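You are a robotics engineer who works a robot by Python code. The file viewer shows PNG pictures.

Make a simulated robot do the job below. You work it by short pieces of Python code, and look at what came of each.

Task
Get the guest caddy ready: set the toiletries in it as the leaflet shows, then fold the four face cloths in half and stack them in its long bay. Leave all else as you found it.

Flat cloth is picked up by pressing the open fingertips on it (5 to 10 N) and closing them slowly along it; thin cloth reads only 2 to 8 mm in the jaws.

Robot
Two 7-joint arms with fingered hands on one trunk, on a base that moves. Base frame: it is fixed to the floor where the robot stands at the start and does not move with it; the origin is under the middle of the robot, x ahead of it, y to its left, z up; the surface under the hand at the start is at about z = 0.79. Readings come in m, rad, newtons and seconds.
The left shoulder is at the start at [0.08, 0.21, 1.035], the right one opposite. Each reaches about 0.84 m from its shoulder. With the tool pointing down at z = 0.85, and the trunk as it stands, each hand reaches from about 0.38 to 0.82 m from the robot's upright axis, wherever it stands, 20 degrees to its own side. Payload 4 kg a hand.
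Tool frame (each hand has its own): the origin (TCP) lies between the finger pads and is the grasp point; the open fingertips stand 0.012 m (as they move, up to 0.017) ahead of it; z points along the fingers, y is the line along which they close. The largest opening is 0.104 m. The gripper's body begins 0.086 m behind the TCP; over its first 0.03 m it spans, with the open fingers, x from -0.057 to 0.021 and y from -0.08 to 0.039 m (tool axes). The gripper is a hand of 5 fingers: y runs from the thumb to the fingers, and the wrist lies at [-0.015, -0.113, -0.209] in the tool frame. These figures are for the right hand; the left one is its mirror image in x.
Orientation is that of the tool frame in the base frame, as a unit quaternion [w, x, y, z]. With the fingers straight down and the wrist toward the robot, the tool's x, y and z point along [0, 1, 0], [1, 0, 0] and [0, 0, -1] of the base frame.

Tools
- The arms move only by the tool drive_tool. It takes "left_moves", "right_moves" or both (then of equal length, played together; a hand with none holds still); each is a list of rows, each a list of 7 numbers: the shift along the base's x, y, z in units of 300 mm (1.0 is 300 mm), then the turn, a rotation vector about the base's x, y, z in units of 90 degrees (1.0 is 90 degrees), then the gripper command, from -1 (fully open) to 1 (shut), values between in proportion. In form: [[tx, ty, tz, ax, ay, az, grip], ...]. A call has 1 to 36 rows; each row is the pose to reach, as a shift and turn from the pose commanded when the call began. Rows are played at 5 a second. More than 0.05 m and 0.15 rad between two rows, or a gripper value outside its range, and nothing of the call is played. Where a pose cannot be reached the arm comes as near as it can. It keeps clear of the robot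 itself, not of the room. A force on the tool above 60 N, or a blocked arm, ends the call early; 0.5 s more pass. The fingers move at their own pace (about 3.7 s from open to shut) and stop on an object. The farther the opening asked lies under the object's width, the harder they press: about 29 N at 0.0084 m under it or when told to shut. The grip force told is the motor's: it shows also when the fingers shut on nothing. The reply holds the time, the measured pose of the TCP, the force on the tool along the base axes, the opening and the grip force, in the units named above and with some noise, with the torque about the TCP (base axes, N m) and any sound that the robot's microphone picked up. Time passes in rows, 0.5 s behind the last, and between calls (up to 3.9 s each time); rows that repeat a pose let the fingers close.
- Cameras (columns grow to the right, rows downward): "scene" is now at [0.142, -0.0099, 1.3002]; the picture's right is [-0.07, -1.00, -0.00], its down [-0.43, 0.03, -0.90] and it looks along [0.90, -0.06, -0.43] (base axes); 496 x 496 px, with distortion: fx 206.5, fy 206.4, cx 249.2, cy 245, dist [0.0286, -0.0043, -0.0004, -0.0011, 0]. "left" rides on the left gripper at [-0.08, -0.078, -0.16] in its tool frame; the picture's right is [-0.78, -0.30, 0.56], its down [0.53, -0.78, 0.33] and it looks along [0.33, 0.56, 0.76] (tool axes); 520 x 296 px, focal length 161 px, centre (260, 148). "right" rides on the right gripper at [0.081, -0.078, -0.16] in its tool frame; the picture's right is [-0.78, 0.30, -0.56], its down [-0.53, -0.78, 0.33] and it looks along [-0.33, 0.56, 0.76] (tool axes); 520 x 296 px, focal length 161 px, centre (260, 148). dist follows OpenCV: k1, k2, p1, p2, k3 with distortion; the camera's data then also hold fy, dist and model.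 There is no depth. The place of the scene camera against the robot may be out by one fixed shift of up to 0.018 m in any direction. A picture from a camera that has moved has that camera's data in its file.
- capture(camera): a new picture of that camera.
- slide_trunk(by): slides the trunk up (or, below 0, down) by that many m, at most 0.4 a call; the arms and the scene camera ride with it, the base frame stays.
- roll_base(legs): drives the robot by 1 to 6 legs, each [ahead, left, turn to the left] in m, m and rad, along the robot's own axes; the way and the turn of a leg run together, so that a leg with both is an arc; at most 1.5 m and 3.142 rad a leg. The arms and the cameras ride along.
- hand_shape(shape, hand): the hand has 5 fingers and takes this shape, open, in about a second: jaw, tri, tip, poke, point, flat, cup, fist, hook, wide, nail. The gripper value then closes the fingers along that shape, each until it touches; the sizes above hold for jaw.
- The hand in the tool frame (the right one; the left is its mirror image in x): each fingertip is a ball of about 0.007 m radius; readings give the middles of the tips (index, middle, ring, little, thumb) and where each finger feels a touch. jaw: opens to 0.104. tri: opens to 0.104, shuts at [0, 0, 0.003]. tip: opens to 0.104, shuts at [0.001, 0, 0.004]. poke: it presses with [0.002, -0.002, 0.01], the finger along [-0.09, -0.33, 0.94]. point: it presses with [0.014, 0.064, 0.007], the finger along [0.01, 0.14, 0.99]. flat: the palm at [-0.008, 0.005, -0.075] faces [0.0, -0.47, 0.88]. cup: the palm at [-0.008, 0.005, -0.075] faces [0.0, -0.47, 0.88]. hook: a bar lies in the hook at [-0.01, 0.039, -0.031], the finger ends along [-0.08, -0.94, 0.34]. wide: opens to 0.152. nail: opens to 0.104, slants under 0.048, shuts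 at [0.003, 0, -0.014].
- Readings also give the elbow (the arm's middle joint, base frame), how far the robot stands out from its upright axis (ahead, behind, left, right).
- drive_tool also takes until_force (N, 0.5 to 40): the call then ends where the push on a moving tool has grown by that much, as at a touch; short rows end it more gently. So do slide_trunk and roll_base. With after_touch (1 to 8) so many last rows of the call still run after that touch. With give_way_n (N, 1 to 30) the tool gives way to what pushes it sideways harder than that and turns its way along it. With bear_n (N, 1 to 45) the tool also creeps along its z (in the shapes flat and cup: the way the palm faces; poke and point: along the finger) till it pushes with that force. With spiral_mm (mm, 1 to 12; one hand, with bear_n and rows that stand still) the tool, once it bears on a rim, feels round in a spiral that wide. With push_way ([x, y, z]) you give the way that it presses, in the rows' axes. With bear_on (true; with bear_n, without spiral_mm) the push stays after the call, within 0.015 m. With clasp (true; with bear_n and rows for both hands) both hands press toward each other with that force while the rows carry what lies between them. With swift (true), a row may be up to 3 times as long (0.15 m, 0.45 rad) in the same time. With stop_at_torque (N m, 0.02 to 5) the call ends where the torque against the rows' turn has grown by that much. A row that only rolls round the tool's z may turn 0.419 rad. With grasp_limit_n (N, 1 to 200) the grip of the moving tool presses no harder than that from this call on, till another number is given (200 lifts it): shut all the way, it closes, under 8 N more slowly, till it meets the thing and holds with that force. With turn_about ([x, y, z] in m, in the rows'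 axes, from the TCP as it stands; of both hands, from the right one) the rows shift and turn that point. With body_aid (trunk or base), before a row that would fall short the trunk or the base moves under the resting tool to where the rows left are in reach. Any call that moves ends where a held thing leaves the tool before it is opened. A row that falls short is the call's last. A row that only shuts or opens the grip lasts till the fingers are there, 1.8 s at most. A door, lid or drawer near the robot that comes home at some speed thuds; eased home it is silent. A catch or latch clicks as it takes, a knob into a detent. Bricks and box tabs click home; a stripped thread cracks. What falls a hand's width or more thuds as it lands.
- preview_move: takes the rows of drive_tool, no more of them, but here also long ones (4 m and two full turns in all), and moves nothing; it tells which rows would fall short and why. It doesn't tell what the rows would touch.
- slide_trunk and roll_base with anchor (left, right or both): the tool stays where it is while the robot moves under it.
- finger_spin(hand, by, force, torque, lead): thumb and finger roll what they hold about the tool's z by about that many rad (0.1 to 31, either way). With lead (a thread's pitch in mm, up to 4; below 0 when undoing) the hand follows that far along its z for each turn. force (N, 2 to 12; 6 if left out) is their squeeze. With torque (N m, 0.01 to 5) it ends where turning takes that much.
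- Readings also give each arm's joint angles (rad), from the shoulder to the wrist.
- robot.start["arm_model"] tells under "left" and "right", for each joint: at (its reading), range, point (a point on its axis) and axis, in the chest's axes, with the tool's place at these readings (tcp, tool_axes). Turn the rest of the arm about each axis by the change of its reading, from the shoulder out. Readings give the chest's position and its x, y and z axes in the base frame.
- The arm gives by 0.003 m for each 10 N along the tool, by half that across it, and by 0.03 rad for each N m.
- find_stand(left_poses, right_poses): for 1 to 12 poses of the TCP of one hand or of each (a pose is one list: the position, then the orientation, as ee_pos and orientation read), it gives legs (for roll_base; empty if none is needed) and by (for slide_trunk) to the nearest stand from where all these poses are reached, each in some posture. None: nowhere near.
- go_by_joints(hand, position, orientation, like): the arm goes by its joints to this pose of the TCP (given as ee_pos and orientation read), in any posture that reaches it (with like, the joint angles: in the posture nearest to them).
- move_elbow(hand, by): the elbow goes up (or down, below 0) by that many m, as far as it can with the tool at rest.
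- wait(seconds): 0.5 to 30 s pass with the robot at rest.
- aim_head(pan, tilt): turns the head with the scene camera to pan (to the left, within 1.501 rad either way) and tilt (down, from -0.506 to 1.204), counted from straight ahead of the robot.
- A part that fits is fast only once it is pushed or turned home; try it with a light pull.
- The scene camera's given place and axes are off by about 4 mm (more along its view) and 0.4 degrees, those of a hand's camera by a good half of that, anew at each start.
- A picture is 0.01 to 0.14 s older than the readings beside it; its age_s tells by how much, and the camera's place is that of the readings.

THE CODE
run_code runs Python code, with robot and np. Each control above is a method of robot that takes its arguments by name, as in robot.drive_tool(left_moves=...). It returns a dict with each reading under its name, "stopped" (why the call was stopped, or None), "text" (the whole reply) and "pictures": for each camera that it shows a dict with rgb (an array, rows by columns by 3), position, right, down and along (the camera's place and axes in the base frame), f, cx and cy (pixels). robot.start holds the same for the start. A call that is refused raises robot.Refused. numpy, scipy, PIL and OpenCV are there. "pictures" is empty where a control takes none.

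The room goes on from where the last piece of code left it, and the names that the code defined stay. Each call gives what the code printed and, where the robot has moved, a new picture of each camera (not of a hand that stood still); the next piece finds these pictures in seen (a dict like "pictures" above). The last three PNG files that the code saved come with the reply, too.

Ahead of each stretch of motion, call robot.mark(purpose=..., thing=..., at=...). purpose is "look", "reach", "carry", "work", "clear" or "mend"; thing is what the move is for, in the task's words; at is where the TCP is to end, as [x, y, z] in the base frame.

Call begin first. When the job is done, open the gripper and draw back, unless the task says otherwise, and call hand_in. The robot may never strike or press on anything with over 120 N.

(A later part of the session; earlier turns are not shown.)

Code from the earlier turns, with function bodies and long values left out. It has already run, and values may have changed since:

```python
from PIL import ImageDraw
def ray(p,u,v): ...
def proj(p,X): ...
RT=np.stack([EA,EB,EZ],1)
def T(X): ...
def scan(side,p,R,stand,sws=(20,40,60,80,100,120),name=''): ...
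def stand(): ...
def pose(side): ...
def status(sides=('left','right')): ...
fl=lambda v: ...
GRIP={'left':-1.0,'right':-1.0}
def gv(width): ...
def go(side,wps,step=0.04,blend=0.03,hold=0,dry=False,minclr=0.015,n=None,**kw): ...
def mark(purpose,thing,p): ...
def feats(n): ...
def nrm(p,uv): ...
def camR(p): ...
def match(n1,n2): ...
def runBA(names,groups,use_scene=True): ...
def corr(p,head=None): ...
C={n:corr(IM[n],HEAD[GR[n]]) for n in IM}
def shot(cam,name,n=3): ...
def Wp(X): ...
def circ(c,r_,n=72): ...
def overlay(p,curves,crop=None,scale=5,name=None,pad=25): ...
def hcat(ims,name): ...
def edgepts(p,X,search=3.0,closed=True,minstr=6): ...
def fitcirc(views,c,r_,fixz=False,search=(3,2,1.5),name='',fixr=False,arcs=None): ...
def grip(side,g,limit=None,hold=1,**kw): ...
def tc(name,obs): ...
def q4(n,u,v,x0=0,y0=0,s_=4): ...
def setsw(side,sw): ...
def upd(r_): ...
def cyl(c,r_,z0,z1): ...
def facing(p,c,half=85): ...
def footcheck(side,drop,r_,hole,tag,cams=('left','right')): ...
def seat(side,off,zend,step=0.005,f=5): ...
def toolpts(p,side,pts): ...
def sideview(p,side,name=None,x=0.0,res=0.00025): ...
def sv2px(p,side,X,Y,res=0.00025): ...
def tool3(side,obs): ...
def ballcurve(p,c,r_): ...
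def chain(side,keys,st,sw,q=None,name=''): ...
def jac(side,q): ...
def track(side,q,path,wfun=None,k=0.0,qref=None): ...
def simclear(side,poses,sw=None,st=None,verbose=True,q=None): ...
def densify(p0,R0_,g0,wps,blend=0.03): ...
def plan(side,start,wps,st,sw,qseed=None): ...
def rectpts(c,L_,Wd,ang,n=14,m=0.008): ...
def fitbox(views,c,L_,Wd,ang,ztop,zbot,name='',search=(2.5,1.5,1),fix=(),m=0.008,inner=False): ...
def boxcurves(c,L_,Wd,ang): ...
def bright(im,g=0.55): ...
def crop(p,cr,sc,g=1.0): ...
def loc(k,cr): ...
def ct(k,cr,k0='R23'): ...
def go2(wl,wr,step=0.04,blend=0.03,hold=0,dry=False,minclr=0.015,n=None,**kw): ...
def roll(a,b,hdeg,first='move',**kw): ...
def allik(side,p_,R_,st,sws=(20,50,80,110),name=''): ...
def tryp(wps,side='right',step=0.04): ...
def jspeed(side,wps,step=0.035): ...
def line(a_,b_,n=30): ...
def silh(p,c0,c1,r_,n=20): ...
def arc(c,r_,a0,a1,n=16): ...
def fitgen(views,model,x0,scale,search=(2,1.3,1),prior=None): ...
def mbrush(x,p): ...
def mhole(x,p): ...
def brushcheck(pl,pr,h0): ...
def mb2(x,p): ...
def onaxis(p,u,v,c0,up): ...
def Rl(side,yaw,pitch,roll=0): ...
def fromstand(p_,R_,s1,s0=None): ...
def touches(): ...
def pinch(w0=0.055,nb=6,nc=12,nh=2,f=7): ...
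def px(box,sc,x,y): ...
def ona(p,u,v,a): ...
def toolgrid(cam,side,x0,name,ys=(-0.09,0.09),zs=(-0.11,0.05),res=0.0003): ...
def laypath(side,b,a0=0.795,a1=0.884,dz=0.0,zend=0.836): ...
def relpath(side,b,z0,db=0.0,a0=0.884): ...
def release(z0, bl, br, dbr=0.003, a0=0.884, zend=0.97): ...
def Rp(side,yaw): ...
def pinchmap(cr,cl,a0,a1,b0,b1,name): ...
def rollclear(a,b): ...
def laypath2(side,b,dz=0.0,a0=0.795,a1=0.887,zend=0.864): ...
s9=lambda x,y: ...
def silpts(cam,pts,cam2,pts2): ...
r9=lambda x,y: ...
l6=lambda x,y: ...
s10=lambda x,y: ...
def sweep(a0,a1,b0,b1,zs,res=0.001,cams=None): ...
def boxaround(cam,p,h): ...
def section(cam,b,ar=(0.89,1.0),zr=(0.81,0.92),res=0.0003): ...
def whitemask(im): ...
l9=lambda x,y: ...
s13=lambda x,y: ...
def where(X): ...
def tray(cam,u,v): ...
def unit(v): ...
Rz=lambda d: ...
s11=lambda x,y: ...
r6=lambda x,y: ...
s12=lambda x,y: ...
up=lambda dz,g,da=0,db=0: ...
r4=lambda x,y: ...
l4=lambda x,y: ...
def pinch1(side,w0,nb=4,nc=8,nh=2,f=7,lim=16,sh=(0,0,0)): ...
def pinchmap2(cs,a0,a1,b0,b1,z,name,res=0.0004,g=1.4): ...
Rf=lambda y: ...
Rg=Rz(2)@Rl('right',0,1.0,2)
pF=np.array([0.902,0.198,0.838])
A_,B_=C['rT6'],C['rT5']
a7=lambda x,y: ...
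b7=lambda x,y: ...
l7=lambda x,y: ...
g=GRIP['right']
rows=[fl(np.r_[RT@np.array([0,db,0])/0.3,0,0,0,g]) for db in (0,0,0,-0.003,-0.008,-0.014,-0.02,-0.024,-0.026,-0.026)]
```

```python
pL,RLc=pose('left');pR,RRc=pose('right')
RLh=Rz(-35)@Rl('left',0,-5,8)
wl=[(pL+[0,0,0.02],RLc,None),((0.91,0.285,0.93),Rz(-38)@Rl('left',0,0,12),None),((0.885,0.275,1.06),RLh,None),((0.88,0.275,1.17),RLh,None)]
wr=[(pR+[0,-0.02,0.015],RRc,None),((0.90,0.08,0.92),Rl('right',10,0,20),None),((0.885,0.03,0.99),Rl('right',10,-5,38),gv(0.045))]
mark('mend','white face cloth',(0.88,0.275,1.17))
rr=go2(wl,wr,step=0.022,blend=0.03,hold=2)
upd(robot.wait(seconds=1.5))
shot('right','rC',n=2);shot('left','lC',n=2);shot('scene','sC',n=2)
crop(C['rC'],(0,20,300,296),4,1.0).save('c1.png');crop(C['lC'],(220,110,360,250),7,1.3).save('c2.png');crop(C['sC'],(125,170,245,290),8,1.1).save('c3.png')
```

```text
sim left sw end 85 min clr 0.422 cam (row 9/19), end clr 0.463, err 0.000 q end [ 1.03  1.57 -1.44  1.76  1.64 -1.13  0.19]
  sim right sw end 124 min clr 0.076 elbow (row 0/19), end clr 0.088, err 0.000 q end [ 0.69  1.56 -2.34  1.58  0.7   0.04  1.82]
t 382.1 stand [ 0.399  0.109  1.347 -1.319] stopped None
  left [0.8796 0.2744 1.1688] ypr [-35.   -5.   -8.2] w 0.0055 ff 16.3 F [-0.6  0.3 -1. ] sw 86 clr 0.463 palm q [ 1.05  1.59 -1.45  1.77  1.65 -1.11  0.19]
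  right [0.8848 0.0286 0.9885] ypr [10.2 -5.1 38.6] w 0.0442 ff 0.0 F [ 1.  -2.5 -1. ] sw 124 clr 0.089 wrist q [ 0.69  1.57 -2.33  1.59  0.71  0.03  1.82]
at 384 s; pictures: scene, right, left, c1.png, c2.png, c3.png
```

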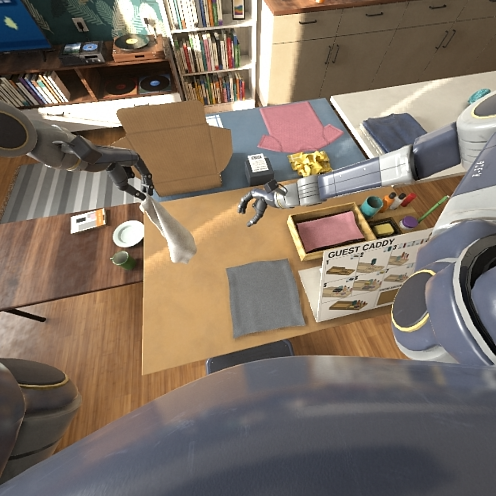

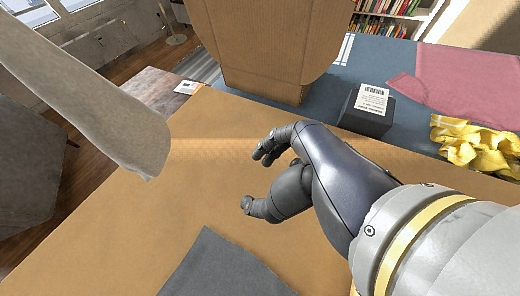

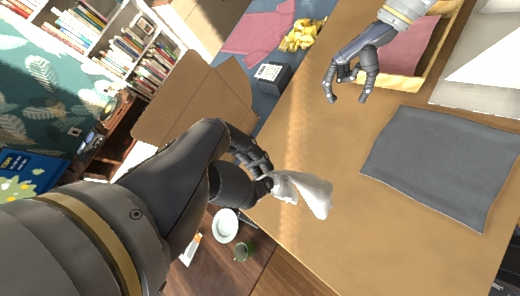

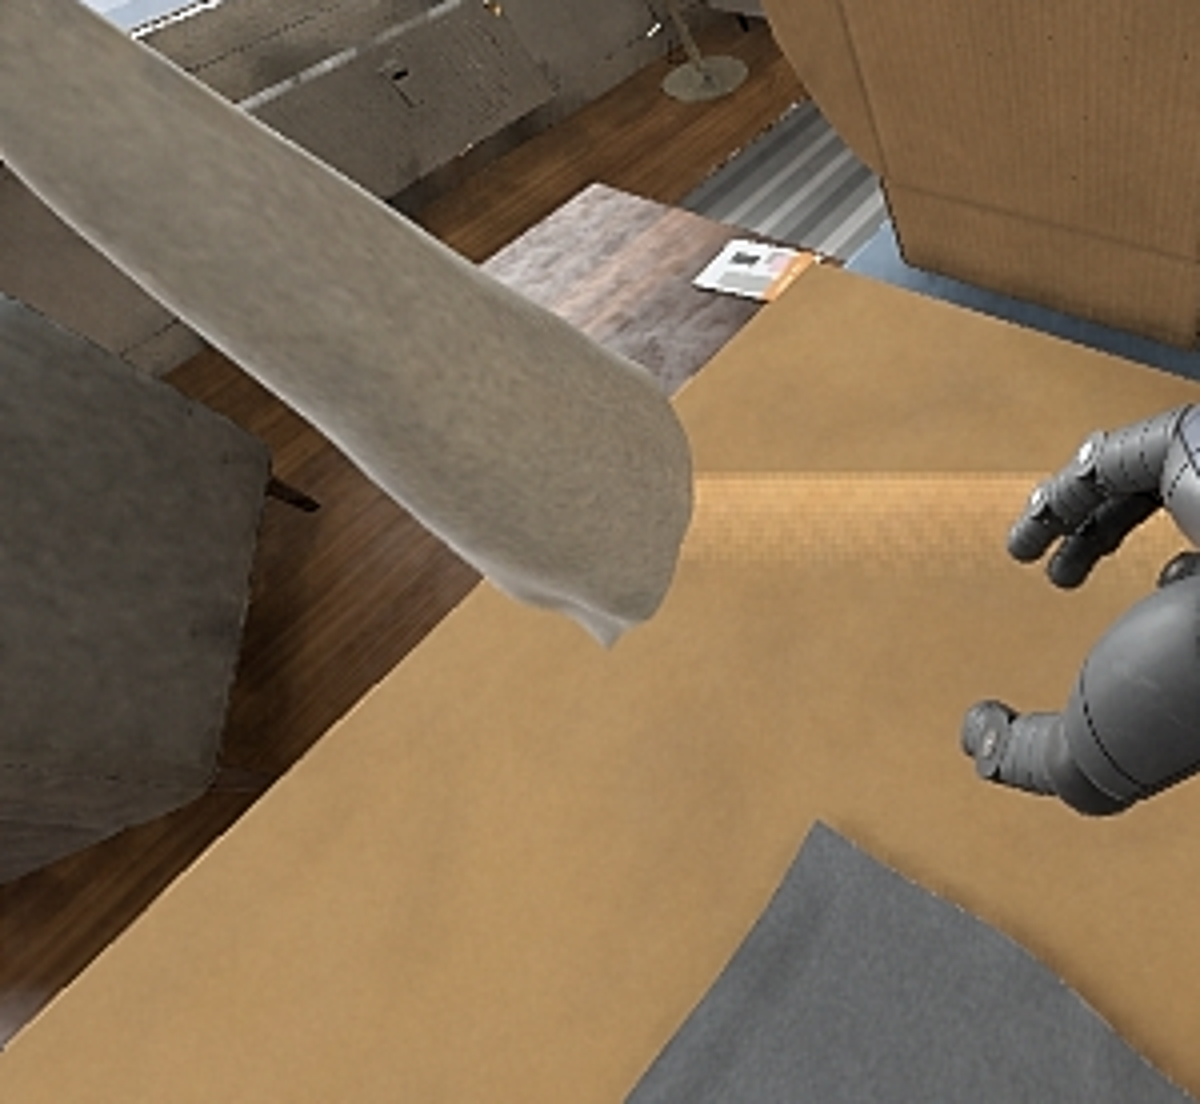

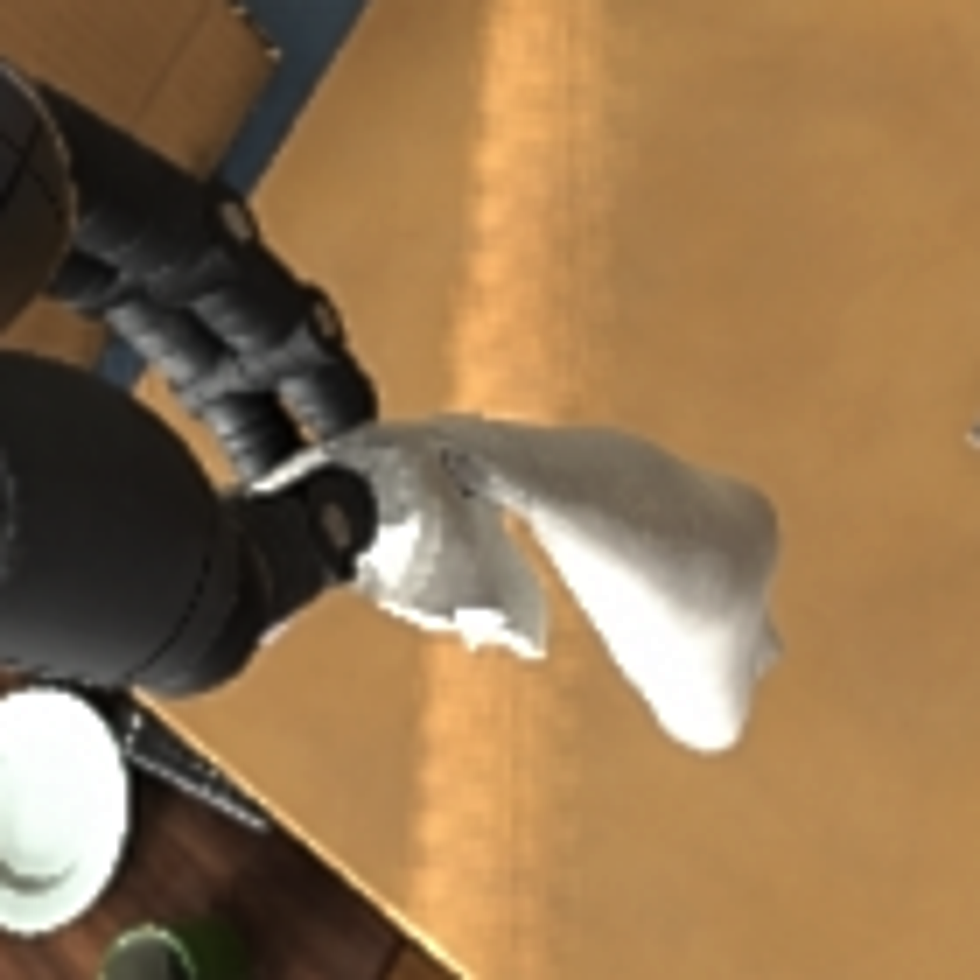

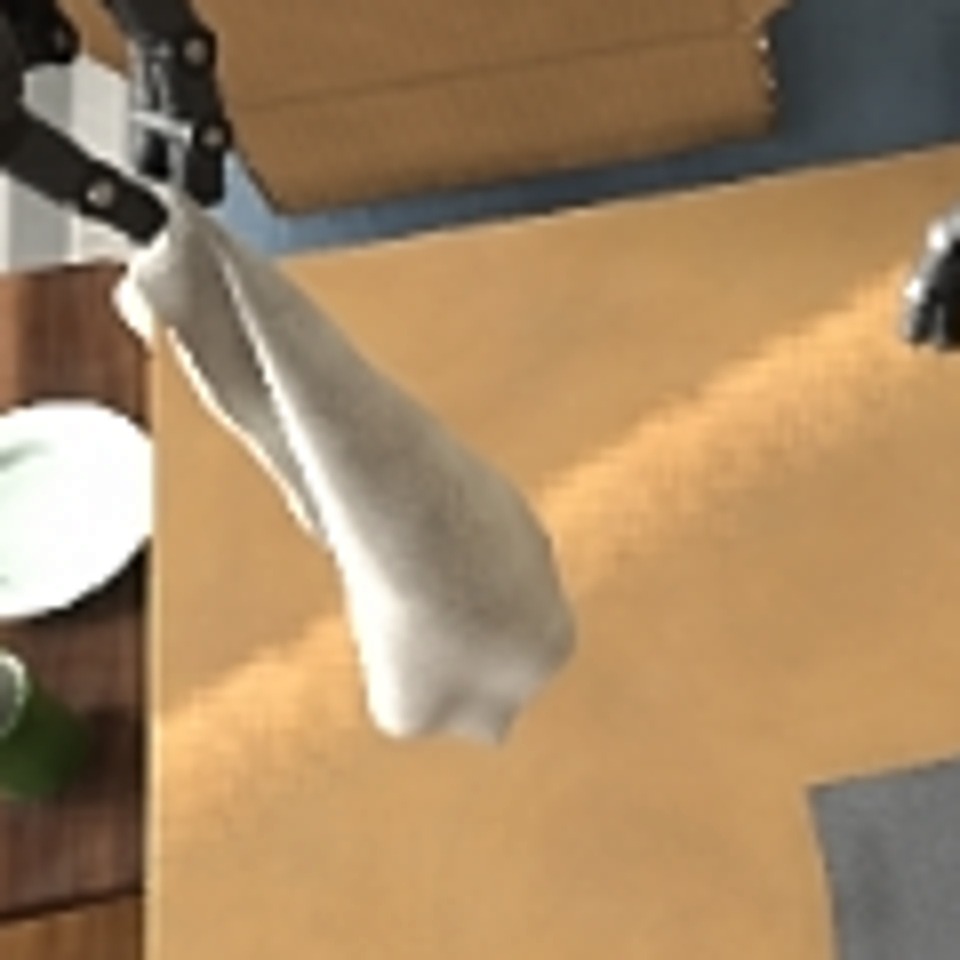

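```python
shot('right','rC2',n=4);shot('left','lC2',n=4);shot('scene','sC2',n=5)
R_,L_,S_=C['rC2'],C['lC2'],C['sC2'];pL,_=pose('left')
print(pL,T(L_['position']),T(R_['position']),T(S_['position']))
crop(L_,(250,155,345,230),11,1.5).save('c1.png');crop(S_,(130,185,205,270),12,1.2).save('c2.png');crop(R_,(0,20,190,195),6,0.9).save('c3.png')
X=tc('bottom',[(C['rC'],*px((0,20),4,610,648)),(C['lC'],*px((220,110),7,780,652)),(C['sC'],*px((125,170),8,500,742))]);print(np.linalg.norm(X-pL))
X=tc('lobe near',[(C['lC'],*px((220,110),7,710,750)),(C['sC'],*px((125,170),8,395,737))]);print(np.linalg.norm(X-pL))
X=tc('lobe right',[(C['lC'],*px((220,110),7,770,510)),(C['sC'],*px((125,170),8,575,640))]);print(np.linalg.norm(X-pL))
for q in ((545,657),(470,620),(375,560),(268,640)):
    o,d=tray(C['lC'],*px((220,110),7,*q));print(q)
    for z in (1.13,1.08,1.02,0.97,0.94):
        X=o+d*(z-o[2])/d[2];u,v=proj(C['sC'],Wp(np.array([X])))[0];print('  ',np.round(X,3),'d %.3f'%np.linalg.norm(X-pL),'scene',int((u+.5-125)*8),int((v+.5-170)*8))
```

```text
[0.8796 0.2744 1.1688] [0.7959 0.2635 1.3429] [ 0.8298 -0.0196  1.1705] [0.5022 0.1005 1.552 ]
bottom         [0.8216 0.2523 0.8661] [2.5 1.7 3.8]
0.30901299829315626
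lobe near      [0.8252 0.2937 0.8894] [0.6 0.6]
0.2853106858638044
lobe right     [0.8422 0.2105 0.9113] [0.2 0.2]
0.267907215327184
(545, 657)
   [0.84  0.279 1.13 ] d 0.056 scene 181 383
   [0.85  0.283 1.08 ] d 0.094 scene 236 446
   [0.862 0.287 1.02 ] d 0.150 scene 291 507
   [0.873 0.291 0.97 ] d 0.200 scene 328 551
   [0.879 0.293 0.94 ] d 0.230 scene 348 573
(470, 620)
   [0.855 0.281 1.13 ] d 0.047 scene 175 345
   [0.868 0.285 1.08 ] d 0.090 scene 228 402
   [0.885 0.29  1.02 ] d 0.150 scene 281 458
   [0.899 0.294 0.97 ] d 0.201 scene 317 497
   [0.907 0.297 0.94 ] d 0.232 scene 337 518
(375, 560)
   [0.876 0.281 1.13 ] d 0.040 scene 173 290
   [0.895 0.286 1.08 ] d 0.091 scene 225 339
   [0.918 0.291 1.02 ] d 0.155 scene 276 387
   [0.937 0.295 0.97 ] d 0.208 scene 312 420
   [0.948 0.297 0.94 ] d 0.240 scene 331 438
(268, 640)
   [0.887 0.306 1.13 ] d 0.051 scene 91 276
   [0.909 0.316 1.08 ] d 0.102 scene 134 323
   [0.935 0.328 1.02 ] d 0.168 scene 175 369
   [0.956 0.338 0.97 ] d 0.222 scene 204 401
   [0.969 0.344 0.94 ] d 0.255 scene 219 418
at 388 s; pictures: c1.png, c2.png, c3.png
```

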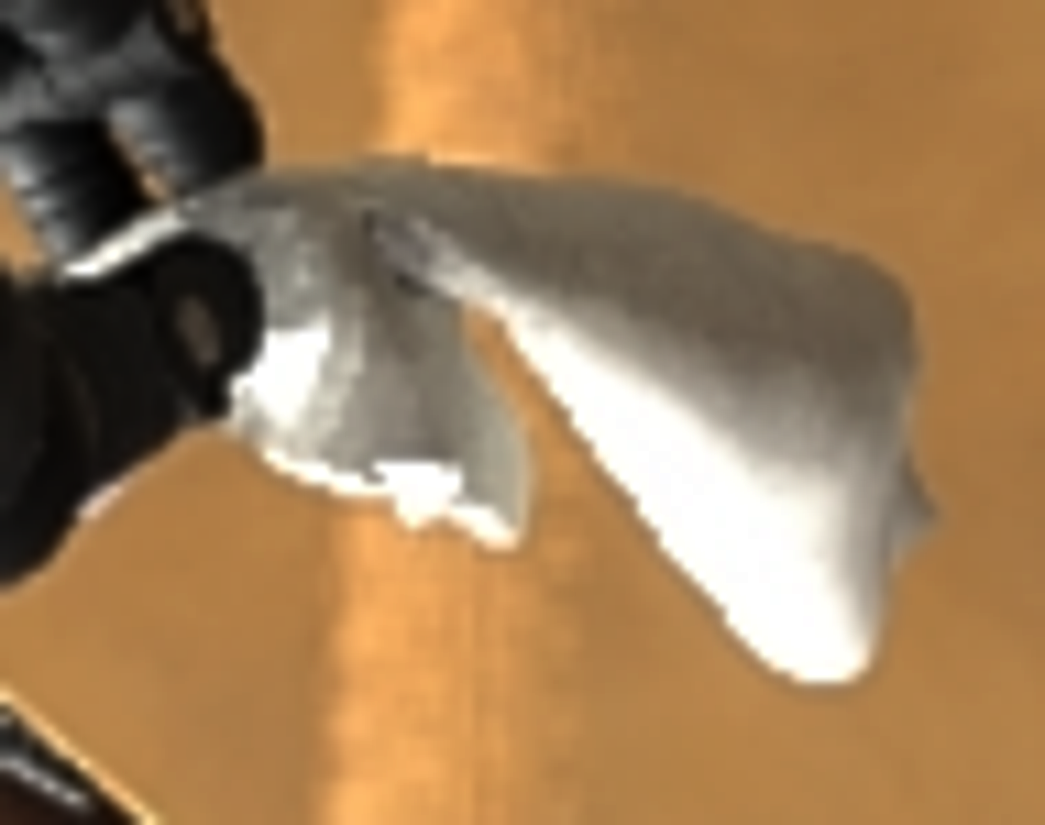

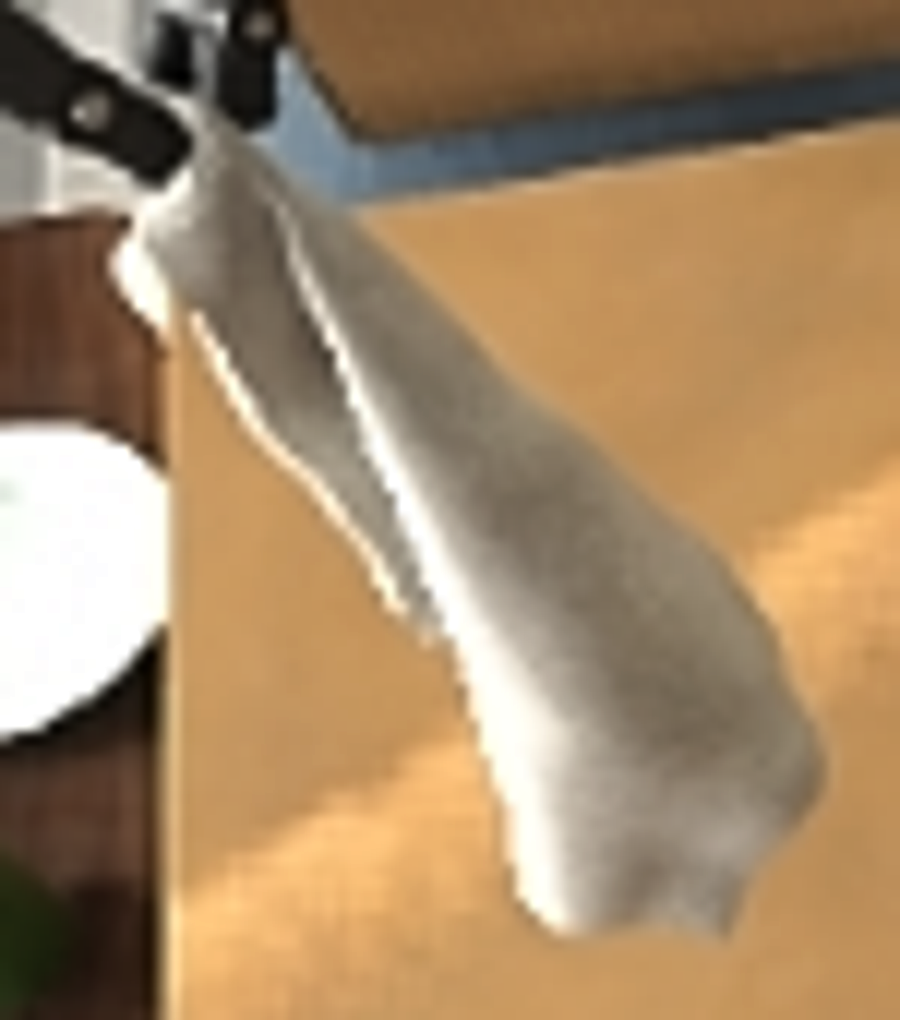

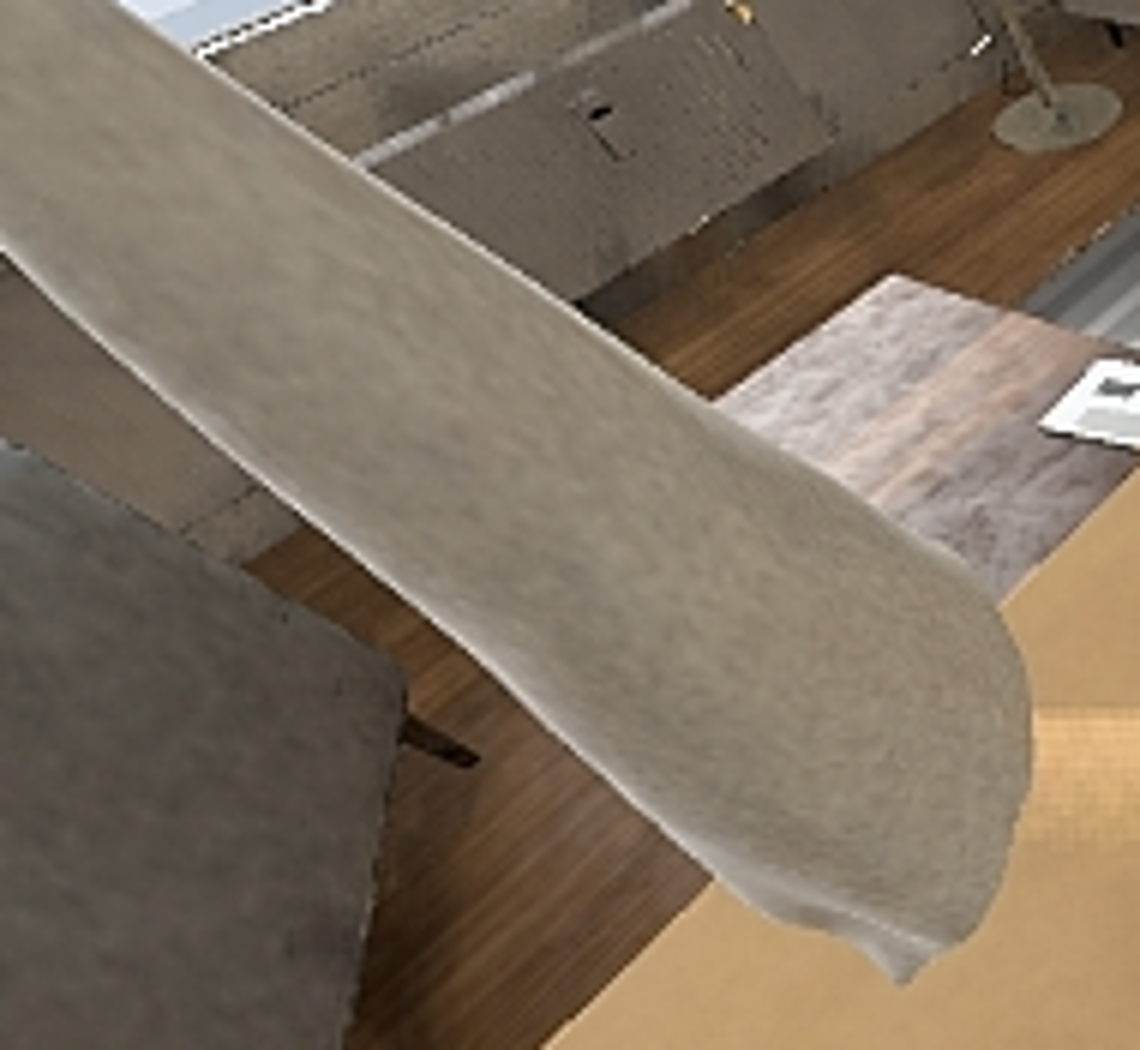

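```python
r6=lambda x,y:px((0,20),6,x,y);l11=lambda x,y:px((250,155),11,x,y);s12=lambda x,y:px((130,185),12,x,y)
lout=[l11(*q) for q in [(935,515),(905,450),(915,340),(900,285),(860,250),(790,240),(730,212),(660,185),(570,175),(480,165),(425,157),(360,162),(270,172)]]
print('right outline vs left outline')
E=silpts(R_,[r6(*q) for q in [(970,930),(1005,850),(1028,770),(1030,690),(1005,615),(965,578),(900,540),(800,458),(715,402),(580,305)]],L_,lout)
X=tc('notch',[(R_,*r6(965,578)),(L_,*l11(425,157))]);print(np.linalg.norm(X-pL))
X=tc('notch',[(R_,*r6(1000,607)),(L_,*l11(425,157))]);print(np.linalg.norm(X-pL))
X=tc('K2',[(S_,*s12(432,645)),(L_,*l11(512,547))]);print(np.linalg.norm(X-pL))
im=crop(L_,(250,155,345,230),11,1.0);d=ImageDraw.Draw(im)
for q,col in (((970,930),'red'),((1028,770),'orange'),((1030,690),'yellow'),((1005,615),'green'),((965,578),'cyan'),((900,540),'blue'),((800,458),'magenta')):
    o,dd=ray(R_,*r6(*q));P=np.array([o+dd*t for t in np.linspace(0.28,0.45,40)])
    uv=proj(L_,P);d.line([((u+.5-250)*11,(v+.5-155)*11) for u,v in uv],fill=col)
im.save('c1.png');crop(R_,(110,80,190,160),12,0.8).save('c2.png')
```

```text
right outline vs left outline
[0.8389 0.2062 0.9091] 0.2
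[0.8624 0.2069 0.9193] 0.4
[0.8848 0.2103 0.9306] 0.2
[0.9042 0.2187 0.9431] 0.4
[0.916  0.2272 0.961 ] 0.0
[0.9153 0.2303 0.9764] 0.3
[0.9092 0.2321 0.996 ] 0.2
[0.906  0.2368 1.0242] 0.2
[0.9016 0.2392 1.0428] 0.2
[0.8967 0.2431 1.0678] 0.1
notch          [0.922  0.2348 0.9745] [5.5 5.5]
0.20276916482597032
notch          [0.9253 0.2337 0.9608] [7. 7.]
0.2168339424332875
K2             [0.8756 0.2939 0.9652] [1. 1.]
0.20461176037436302
at 388 s; pictures: c1.png, c2.png
```

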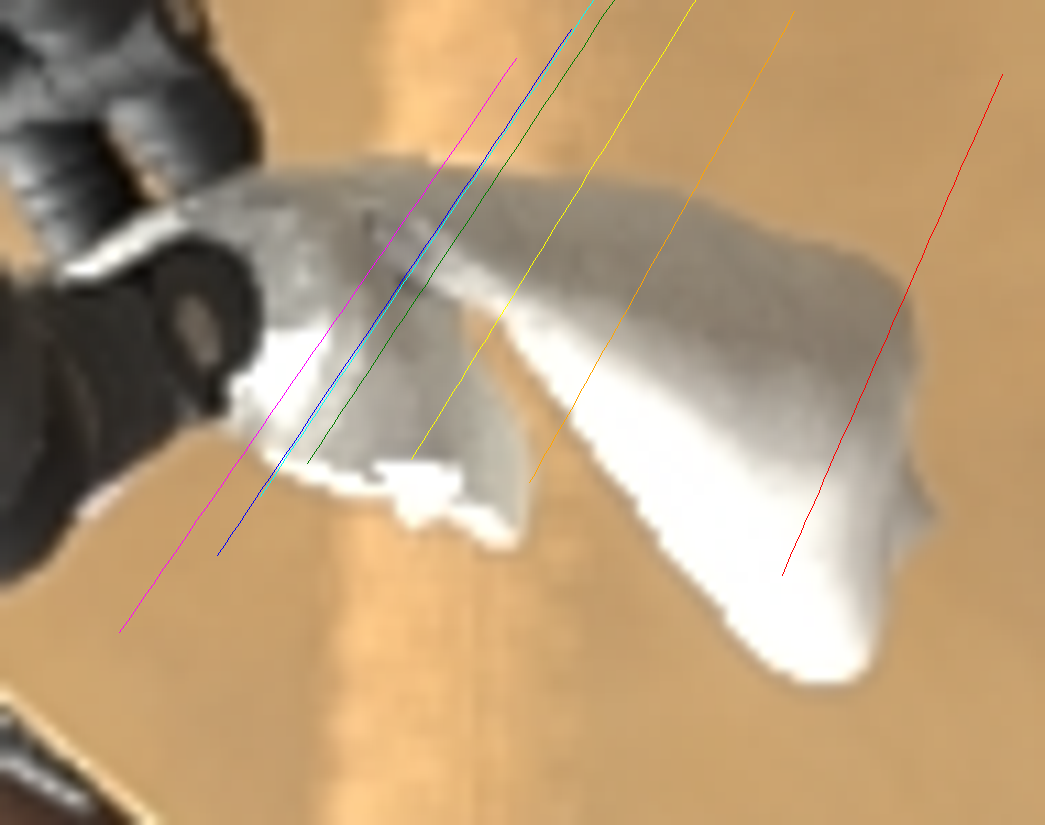

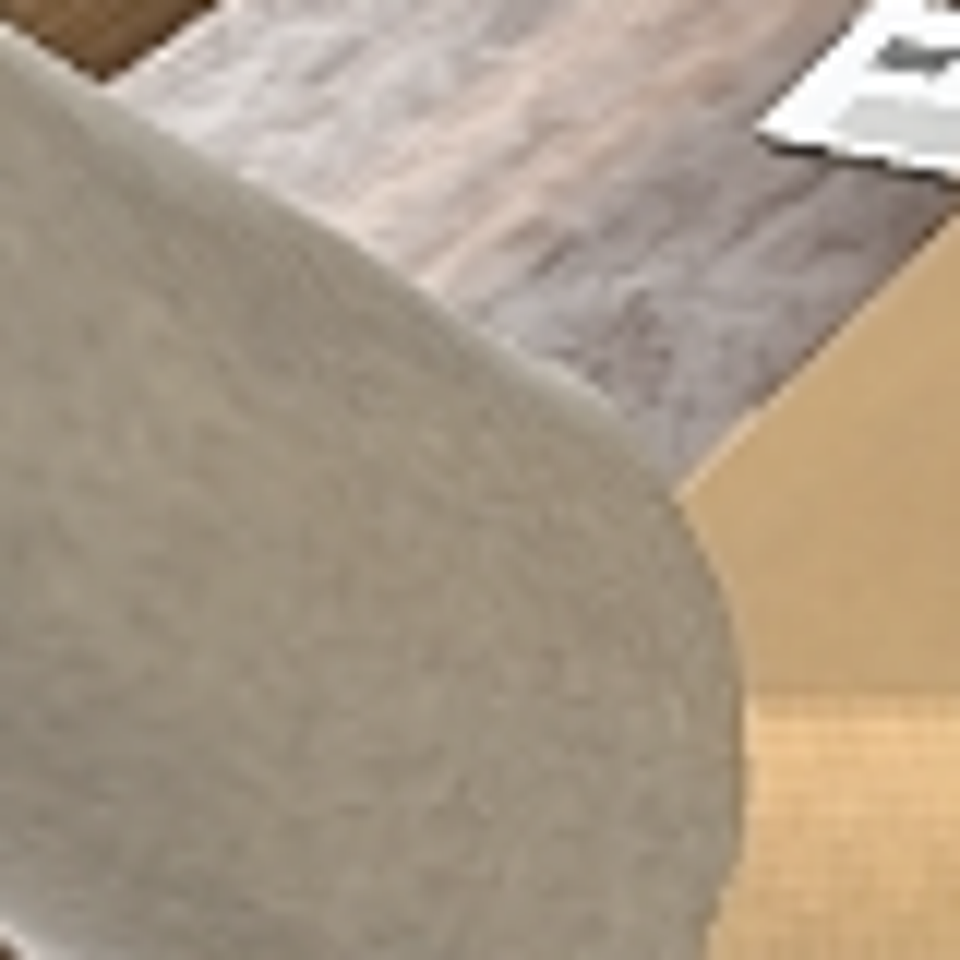

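```python
st=stand();sws=(50,70,90,110,130)
for p_ in ((0.80,0.22,1.13),(0.72,0.22,1.13),(0.76,0.15,1.13)):
    print(p_)
    for yw in (-90,-120,-140,-160,30,50,70):
        scan('left',p_,Rz(yw)@Rl('left',0,15 if yw<-80 else 0,0),st,sws,'%d'%yw)
print(robot.start['arm_model']['left'] if False else [ (j['range']) for j in robot.start['arm_model']['left']['joints']] if 'joints' in robot.start['arm_model']['left'] else robot.start['arm_model']['left'])
```

```text
(0.8, 0.22, 1.13)
-90          l 50:+349p 70:+349p 90:+349p 110:+349p 130:-- q4=1.79
-120         l 50:+342p 70:+342p 90:+342p 110:+342p 130:-- q4=1.47
-140         l 50:-- 70:+339p 90:+339p 110:+339p 130:-- q4=1.29
-160         l 50:-- 70:-- 90:+340p 110:+340p 130:+340p q4=1.14
30           l 50:-- 70:-- 90:+322c 110:+322c 130:+322c q4=2.13
50           l 50:-- 70:-- 90:-- 110:+316t 130:+316t q4=1.99
70           l 50:-- 70:-- 90:-- 110:+311t 130:+311t q4=1.83
(0.72, 0.22, 1.13)
-90          l 50:+331p 70:+331p 90:+331p 110:+331p 130:-- q4=2.09
-120         l 50:+325p 70:+325p 90:+325p 110:+325p 130:-- q4=1.81
-140         l 50:+325p 70:+325p 90:+325p 110:+325p 130:-- q4=1.65
-160         l 50:-- 70:+327p 90:+327p 110:+327p 130:+327p q4=1.53
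30           l 50:-- 70:-- 90:-- 110:+313c 130:+313c q4=2.35
50           l 50:-- 70:-- 90:-- 110:+308t 130:+308t q4=2.21
70           l 50:-- 70:-- 90:-- 110:-- 130:-- 
(0.76, 0.15, 1.13)
-90          l 50:+277p 70:+277p 90:+277p 110:+277p 130:-- q4=1.97
-120         l 50:+270p 70:+270p 90:+270p 110:+270p 130:-- q4=1.65
-140         l 50:+268p 70:+268p 90:+268p 110:+268p 130:-- q4=1.45
-160         l 50:-- 70:+269p 90:+269p 110:+269p 130:-- q4=1.28
30           l 50:-- 70:-- 90:+258t 110:+258t 130:+258t q4=2.06
50           l 50:-- 70:-- 90:-- 110:+244t 130:+244t q4=1.91
70           l 50:-- 70:-- 90:-- 110:+238t 130:+238t q4=1.75
{'at': [-1.12207, 1.66679, 0.80739, 1.76941, -1.42157, -1.77901, -0.58643], 'range': [[-1.8675, 1.8675], [-1.15192, 2.16421], [-2.56563, 2.56563], [0.03491, 2.56563], [-2.86234, 2.86234], [-2.00713, 2.00713], [-3.00197, 3.00197]], 'point': [[0.0775, 0.2118, 0.0699], [0.0777, 0.2117, -0.0001], [0.1165, 0.131, 0.0088], [0.1948, -0.0648, 0.0156], [0.2341, 0.0036, 0.074], [0.3408, 0.1145, 0.2078], [0.3832, 0.1145, 0.152]], 'axis': [[-0.0022, 0.0017, 1.0], [-0.901, -0.4339, -0.0013], [-0.4317, 0.8967, -0.0983], [-0.6546, -0.2364, 0.7181], [-0.5232, -0.5439, -0.656], [0.4423, -0.8313, 0.3365], [-0.6046, 0.0007, 0.7965]], 'slides': [False, False, False, False, False, False, False], 'tcp': [0.4551, 0.0993, -0.001], 'tool_axes': [[-0.0018, 1.0, -0.0023], [1.0, 0.0018, 0.0035], [0.0035, -0.0023, -1.0]]}
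at 388 s; pictures: none, as the robot has not moved
```

```python
pL,RLc=pose('left')
for pT,dl in (((0.78,0.29,1.15),-135),((0.76,0.27,1.15),-135),((0.78,0.29,1.15),-120)):
    pT=np.array(pT);RT_=Rz(dl)@RLc
    wl=[((pL+pT)/2,Rz(dl/2)@RLc,None),(pT,RT_,None)]
    FLp=pT+Rz(dl)@np.array([0.04,0.016,-0.205])
    RK=Rz(48)@Rl('right',0,0,42);preK=FLp+[0,0,0.01]-0.09*RK[:,2]+Rz(48)@np.array([0,-0.03,-0.02])
    print(pT,dl,'FL',np.round(FLp,3),'pre',np.round(preK,3))
    go2(wl,[(preK,RK,gv(0.045))],step=0.025,dry=True)
    scan('right',FLp+[0,0,0.01],RK,stand(),(70,85,100,115,130),'grasp')
```

```text
[0.78 0.29 1.15] -135 FL [0.763 0.25  0.945] pre [0.83  0.19  1.002]
  sim left sw end 86 min clr 0.382 palm (row 24/32), end clr 0.387, err 0.003 q end [ 0.65  1.56 -1.5   1.53  2.03 -1.99 -1.89]
  sim right sw end 137 min clr 0.089 wrist (row 0/32), end clr 0.178, err 0.000 q end [ 0.14  1.61 -2.48  1.29  0.59  0.51  1.93]
  preview: 32 rows every row is in reach
left fingertips at the last pose, as now bent (base frame): [[0.822, 0.066, 1.147], [0.821, 0.049, 1.145], [0.826, 0.022, 1.212], [0.826, 0.01, 1.214], [0.838, 0.056, 1.149]]
right fingertips at the last pose, as now bent (base frame): [[0.871, -0.03, 1.005], [0.876, -0.041, 0.994], [0.873, -0.105, 1.027], [0.879, -0.116, 1.023], [0.823, -0.067, 0.999]]
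  NOT MOVED
grasp        r 70:+35e 85:+77e 100:+118f 115:-- 130:-- q4=1.35
[0.76 0.27 1.15] -135 FL [0.743 0.23  0.945] pre [0.81  0.17  1.002]
  sim left sw end 83 min clr 0.364 palm (row 26/32), end clr 0.367, err 0.002 q end [ 0.62  1.51 -1.45  1.6   2.03 -1.99 -1.77]
  sim right sw end 135 min clr 0.089 wrist (row 0/32), end clr 0.152, err 0.000 q end [ 0.22  1.62 -2.47  1.4   0.58  0.47  1.87]
  preview: 32 rows every row is in reach
left fingertips at the last pose, as now bent (base frame): [[0.797, 0.053, 1.147], [0.796, 0.036, 1.145], [0.801, 0.009, 1.212], [0.801, -0.004, 1.214], [0.813, 0.043, 1.149]]
right fingertips at the last pose, as now bent (base frame): [[0.846, -0.043, 1.005], [0.852, -0.054, 0.994], [0.848, -0.118, 1.027], [0.854, -0.13, 1.023], [0.799, -0.081, 0.999]]
  NOT MOVED
grasp        r 70:+38e 85:+75f 100:+103f 115:-- 130:-- q4=1.46
[0.78 0.29 1.15] -120 FL [0.774 0.247 0.945] pre [0.841 0.187 1.002]
  sim left sw end 80 min clr 0.381 palm (row 23/28), end clr 0.383, err 0.000 q end [ 0.7   1.48 -1.42  1.53  2.01 -1.97 -1.67]
  sim right sw end 139 min clr 0.089 wrist (row 0/28), end clr 0.184, err 0.000 q end [ 0.13  1.61 -2.5   1.25  0.58  0.55  1.95]
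  preview: 28 rows every row is in reach
left fingertips at the last pose, as now bent (base frame): [[0.819, 0.064, 1.147], [0.823, 0.047, 1.145], [0.835, 0.022, 1.212], [0.838, 0.01, 1.214], [0.837, 0.058, 1.149]]
right fingertips at the last pose, as now bent (base frame): [[0.88, -0.036, 1.005], [0.886, -0.047, 0.994], [0.883, -0.111, 1.027], [0.889, -0.122, 1.023], [0.833, -0.073, 0.999]]
  NOT MOVED
grasp        r 70:+35e 85:+77e 100:+120f 115:-- 130:-- q4=1.32
at 388 s; pictures: scene
```

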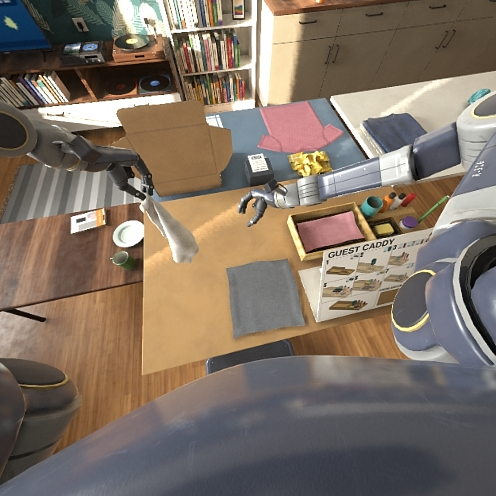

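```python
pT=np.array((0.78,0.29,1.15));dl=-130
RT_=Rz(dl)@RLc;wl=[((pL+pT)/2,Rz(dl/2)@RLc,None),(pT,RT_,None)]
FLp=pT+Rz(dl)@np.array([0.04,0.016,-0.205]);RK=Rz(45)@Rl('right',0,0,42);preK=FLp+[0,0,0.01]-0.09*RK[:,2]+Rz(45)@np.array([0,-0.04,-0.025])
mark('mend','white face cloth',tuple(preK))
rr=go2(wl,[(preK,RK,gv(0.045))],step=0.03,hold=2)
upd(robot.wait(seconds=2.0))
shot('right','rD',n=2);shot('left','lD',n=2);shot('scene','sD',n=2)
crop(C['rD'],(0,20,300,296),4,0.9).save('c1.png');crop(C['lD'],(220,110,360,250),7,1.3).save('c2.png');crop(C['sD'],(110,190,250,320),8,1.1).save('c3.png')
```

```text
sim left sw end 84 min clr 0.382 palm (row 20/26), end clr 0.385, err 0.003 q end [ 0.66  1.52 -1.46  1.53  2.02 -1.99 -1.81]
  sim right sw end 136 min clr 0.089 wrist (row 0/26), end clr 0.167, err 0.000 q end [ 0.18  1.6  -2.47  1.31  0.6   0.48  1.91]
t 393.7 stand [ 0.399  0.11   1.347 -1.319] stopped None
  left [0.7802 0.2899 1.1497] ypr [-165.    -4.7   -7.9] w 0.0052 ff 16.3 F [-0.5 -0.4  0. ] sw 101 clr 0.389 palm q [ 0.67  1.73 -1.68  1.54  2.2  -1.82 -1.92]
  right [0.8376 0.1781 0.9967] ypr [44.7 -0.  42.1] w 0.0445 ff 0.1 F [ 1.2 -3.  -2.5] sw 131 clr 0.168 wrist q [ 0.22  1.57 -2.4   1.32  0.44  0.44  2.  ]
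at 396 s; pictures: scene, right, left, c1.png, c2.png, c3.png
```

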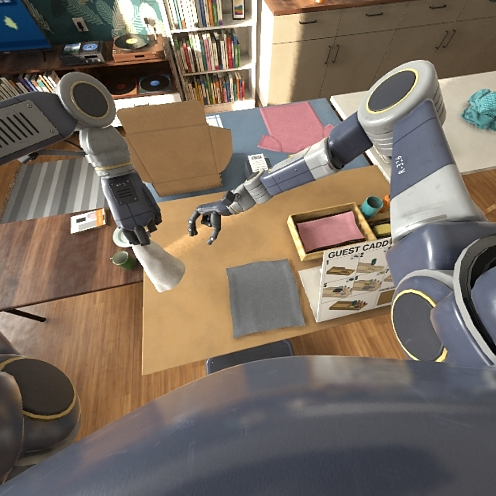

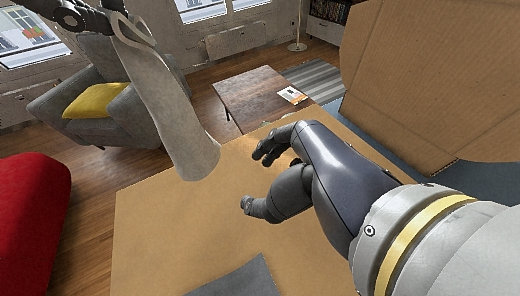

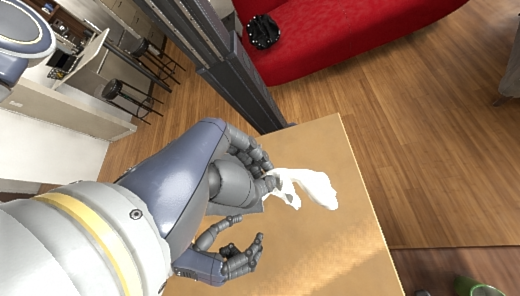

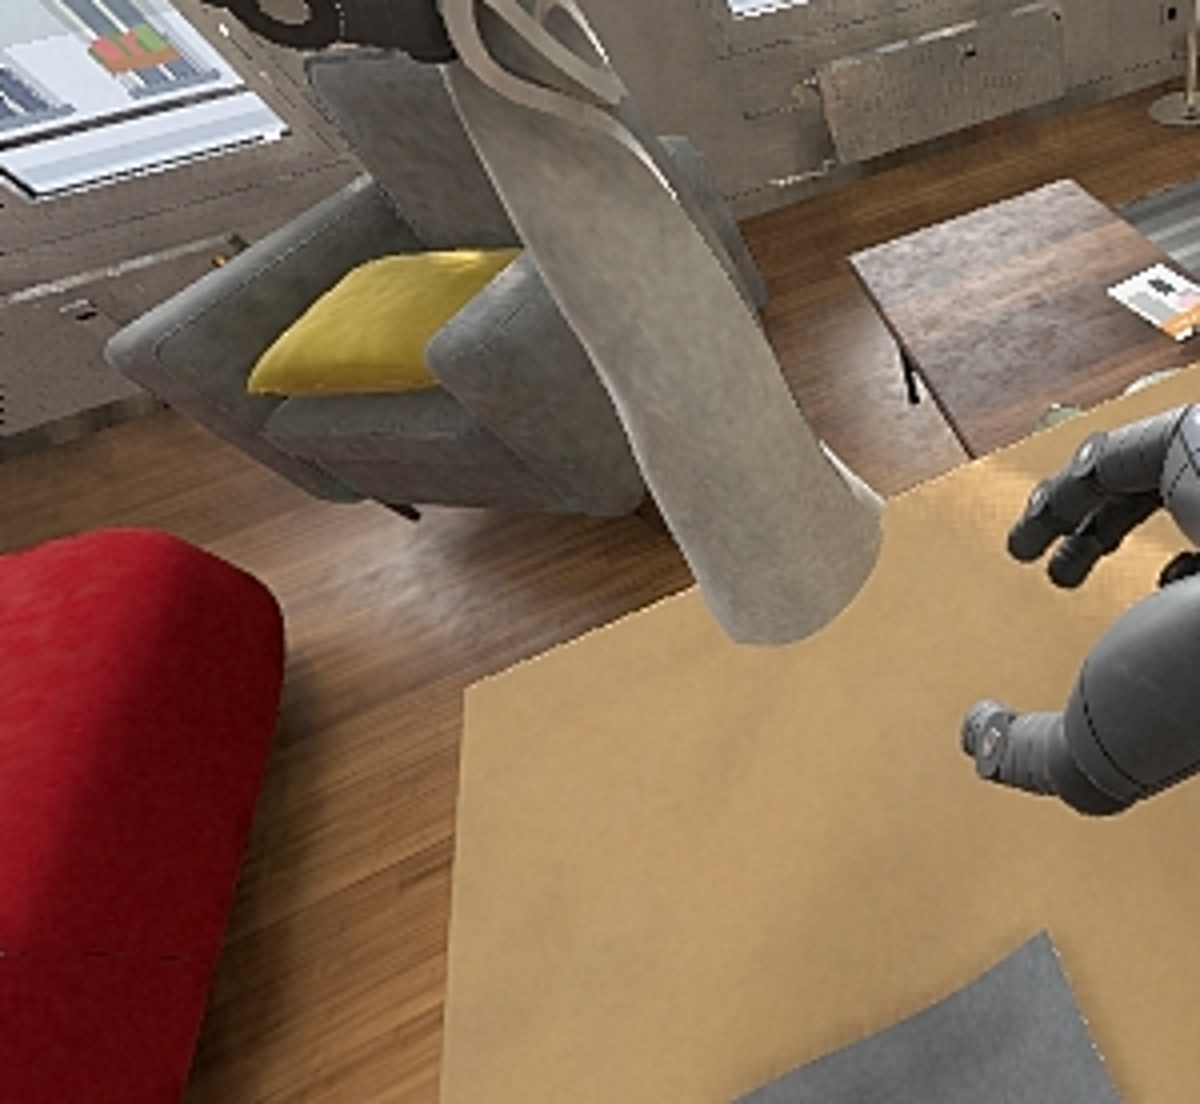

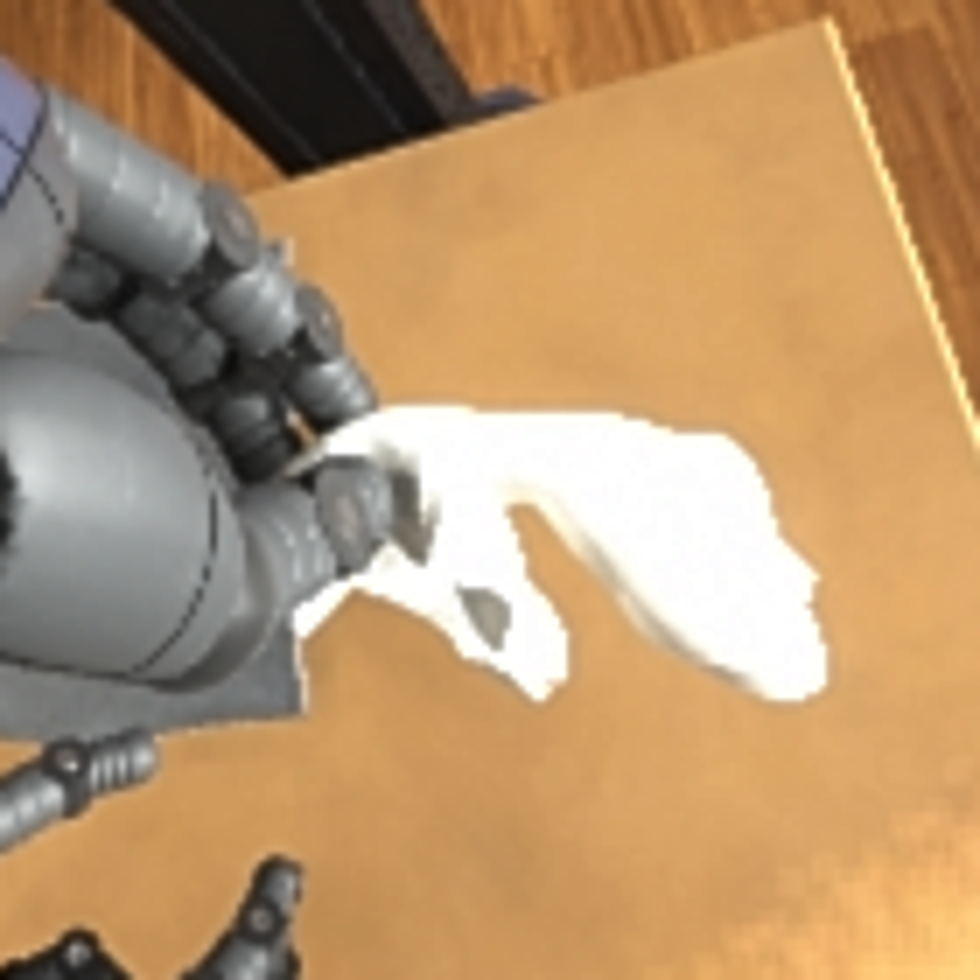

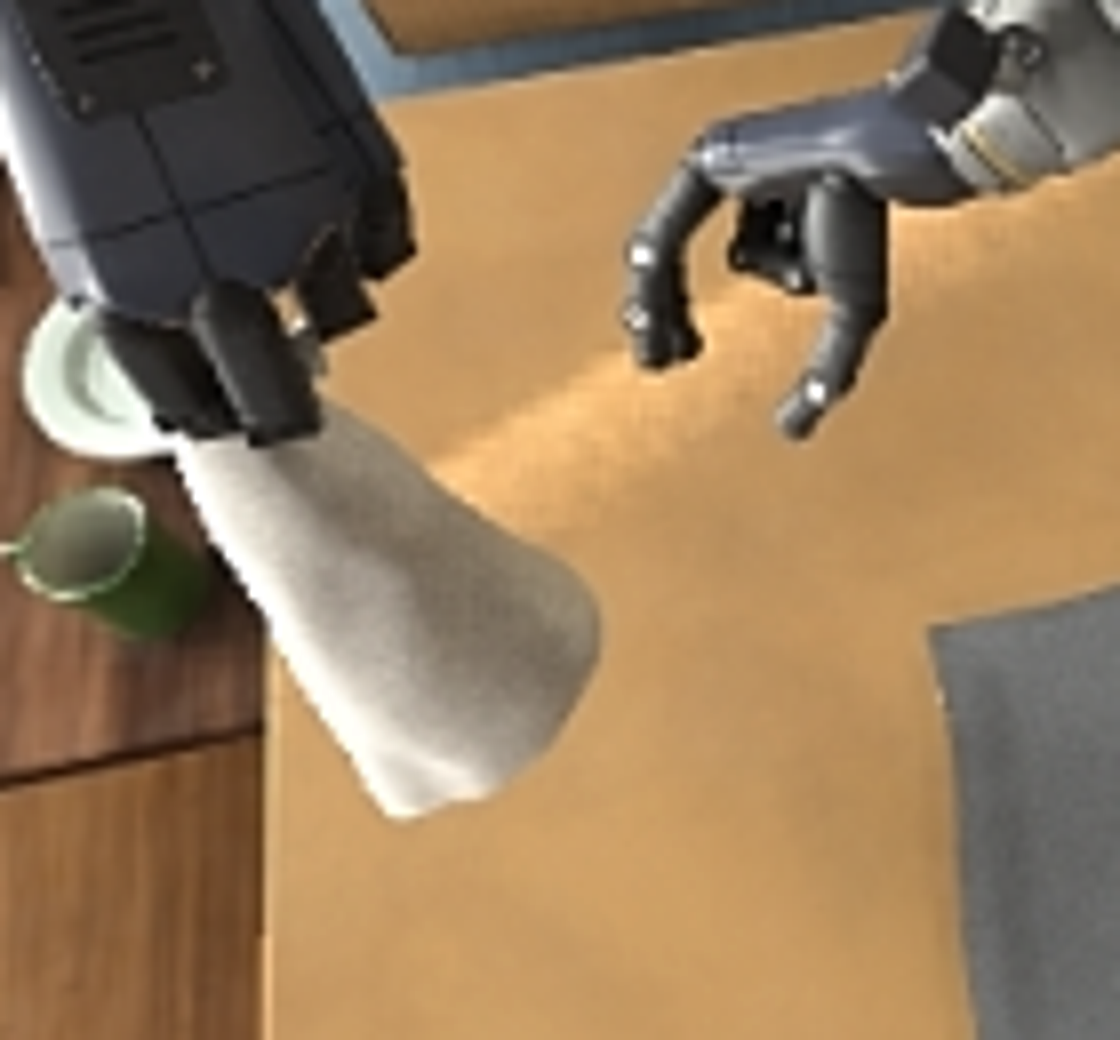

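```python
shot('right','rD2',n=4);shot('left','lD2',n=4);shot('scene','sD2',n=5)
R_,L_,S_=C['rD2'],C['lD2'],C['sD2'];pL,_=pose('left')
crop(R_,(100,0,260,195),6,0.8).save('c1.png');crop(L_,(245,155,350,225),10,2.2).save('c2.png');crop(S_,(125,230,200,300),13,1.0).save('c3.png')
```

```text
at 396 s; pictures: c1.png, c2.png, c3.png
```

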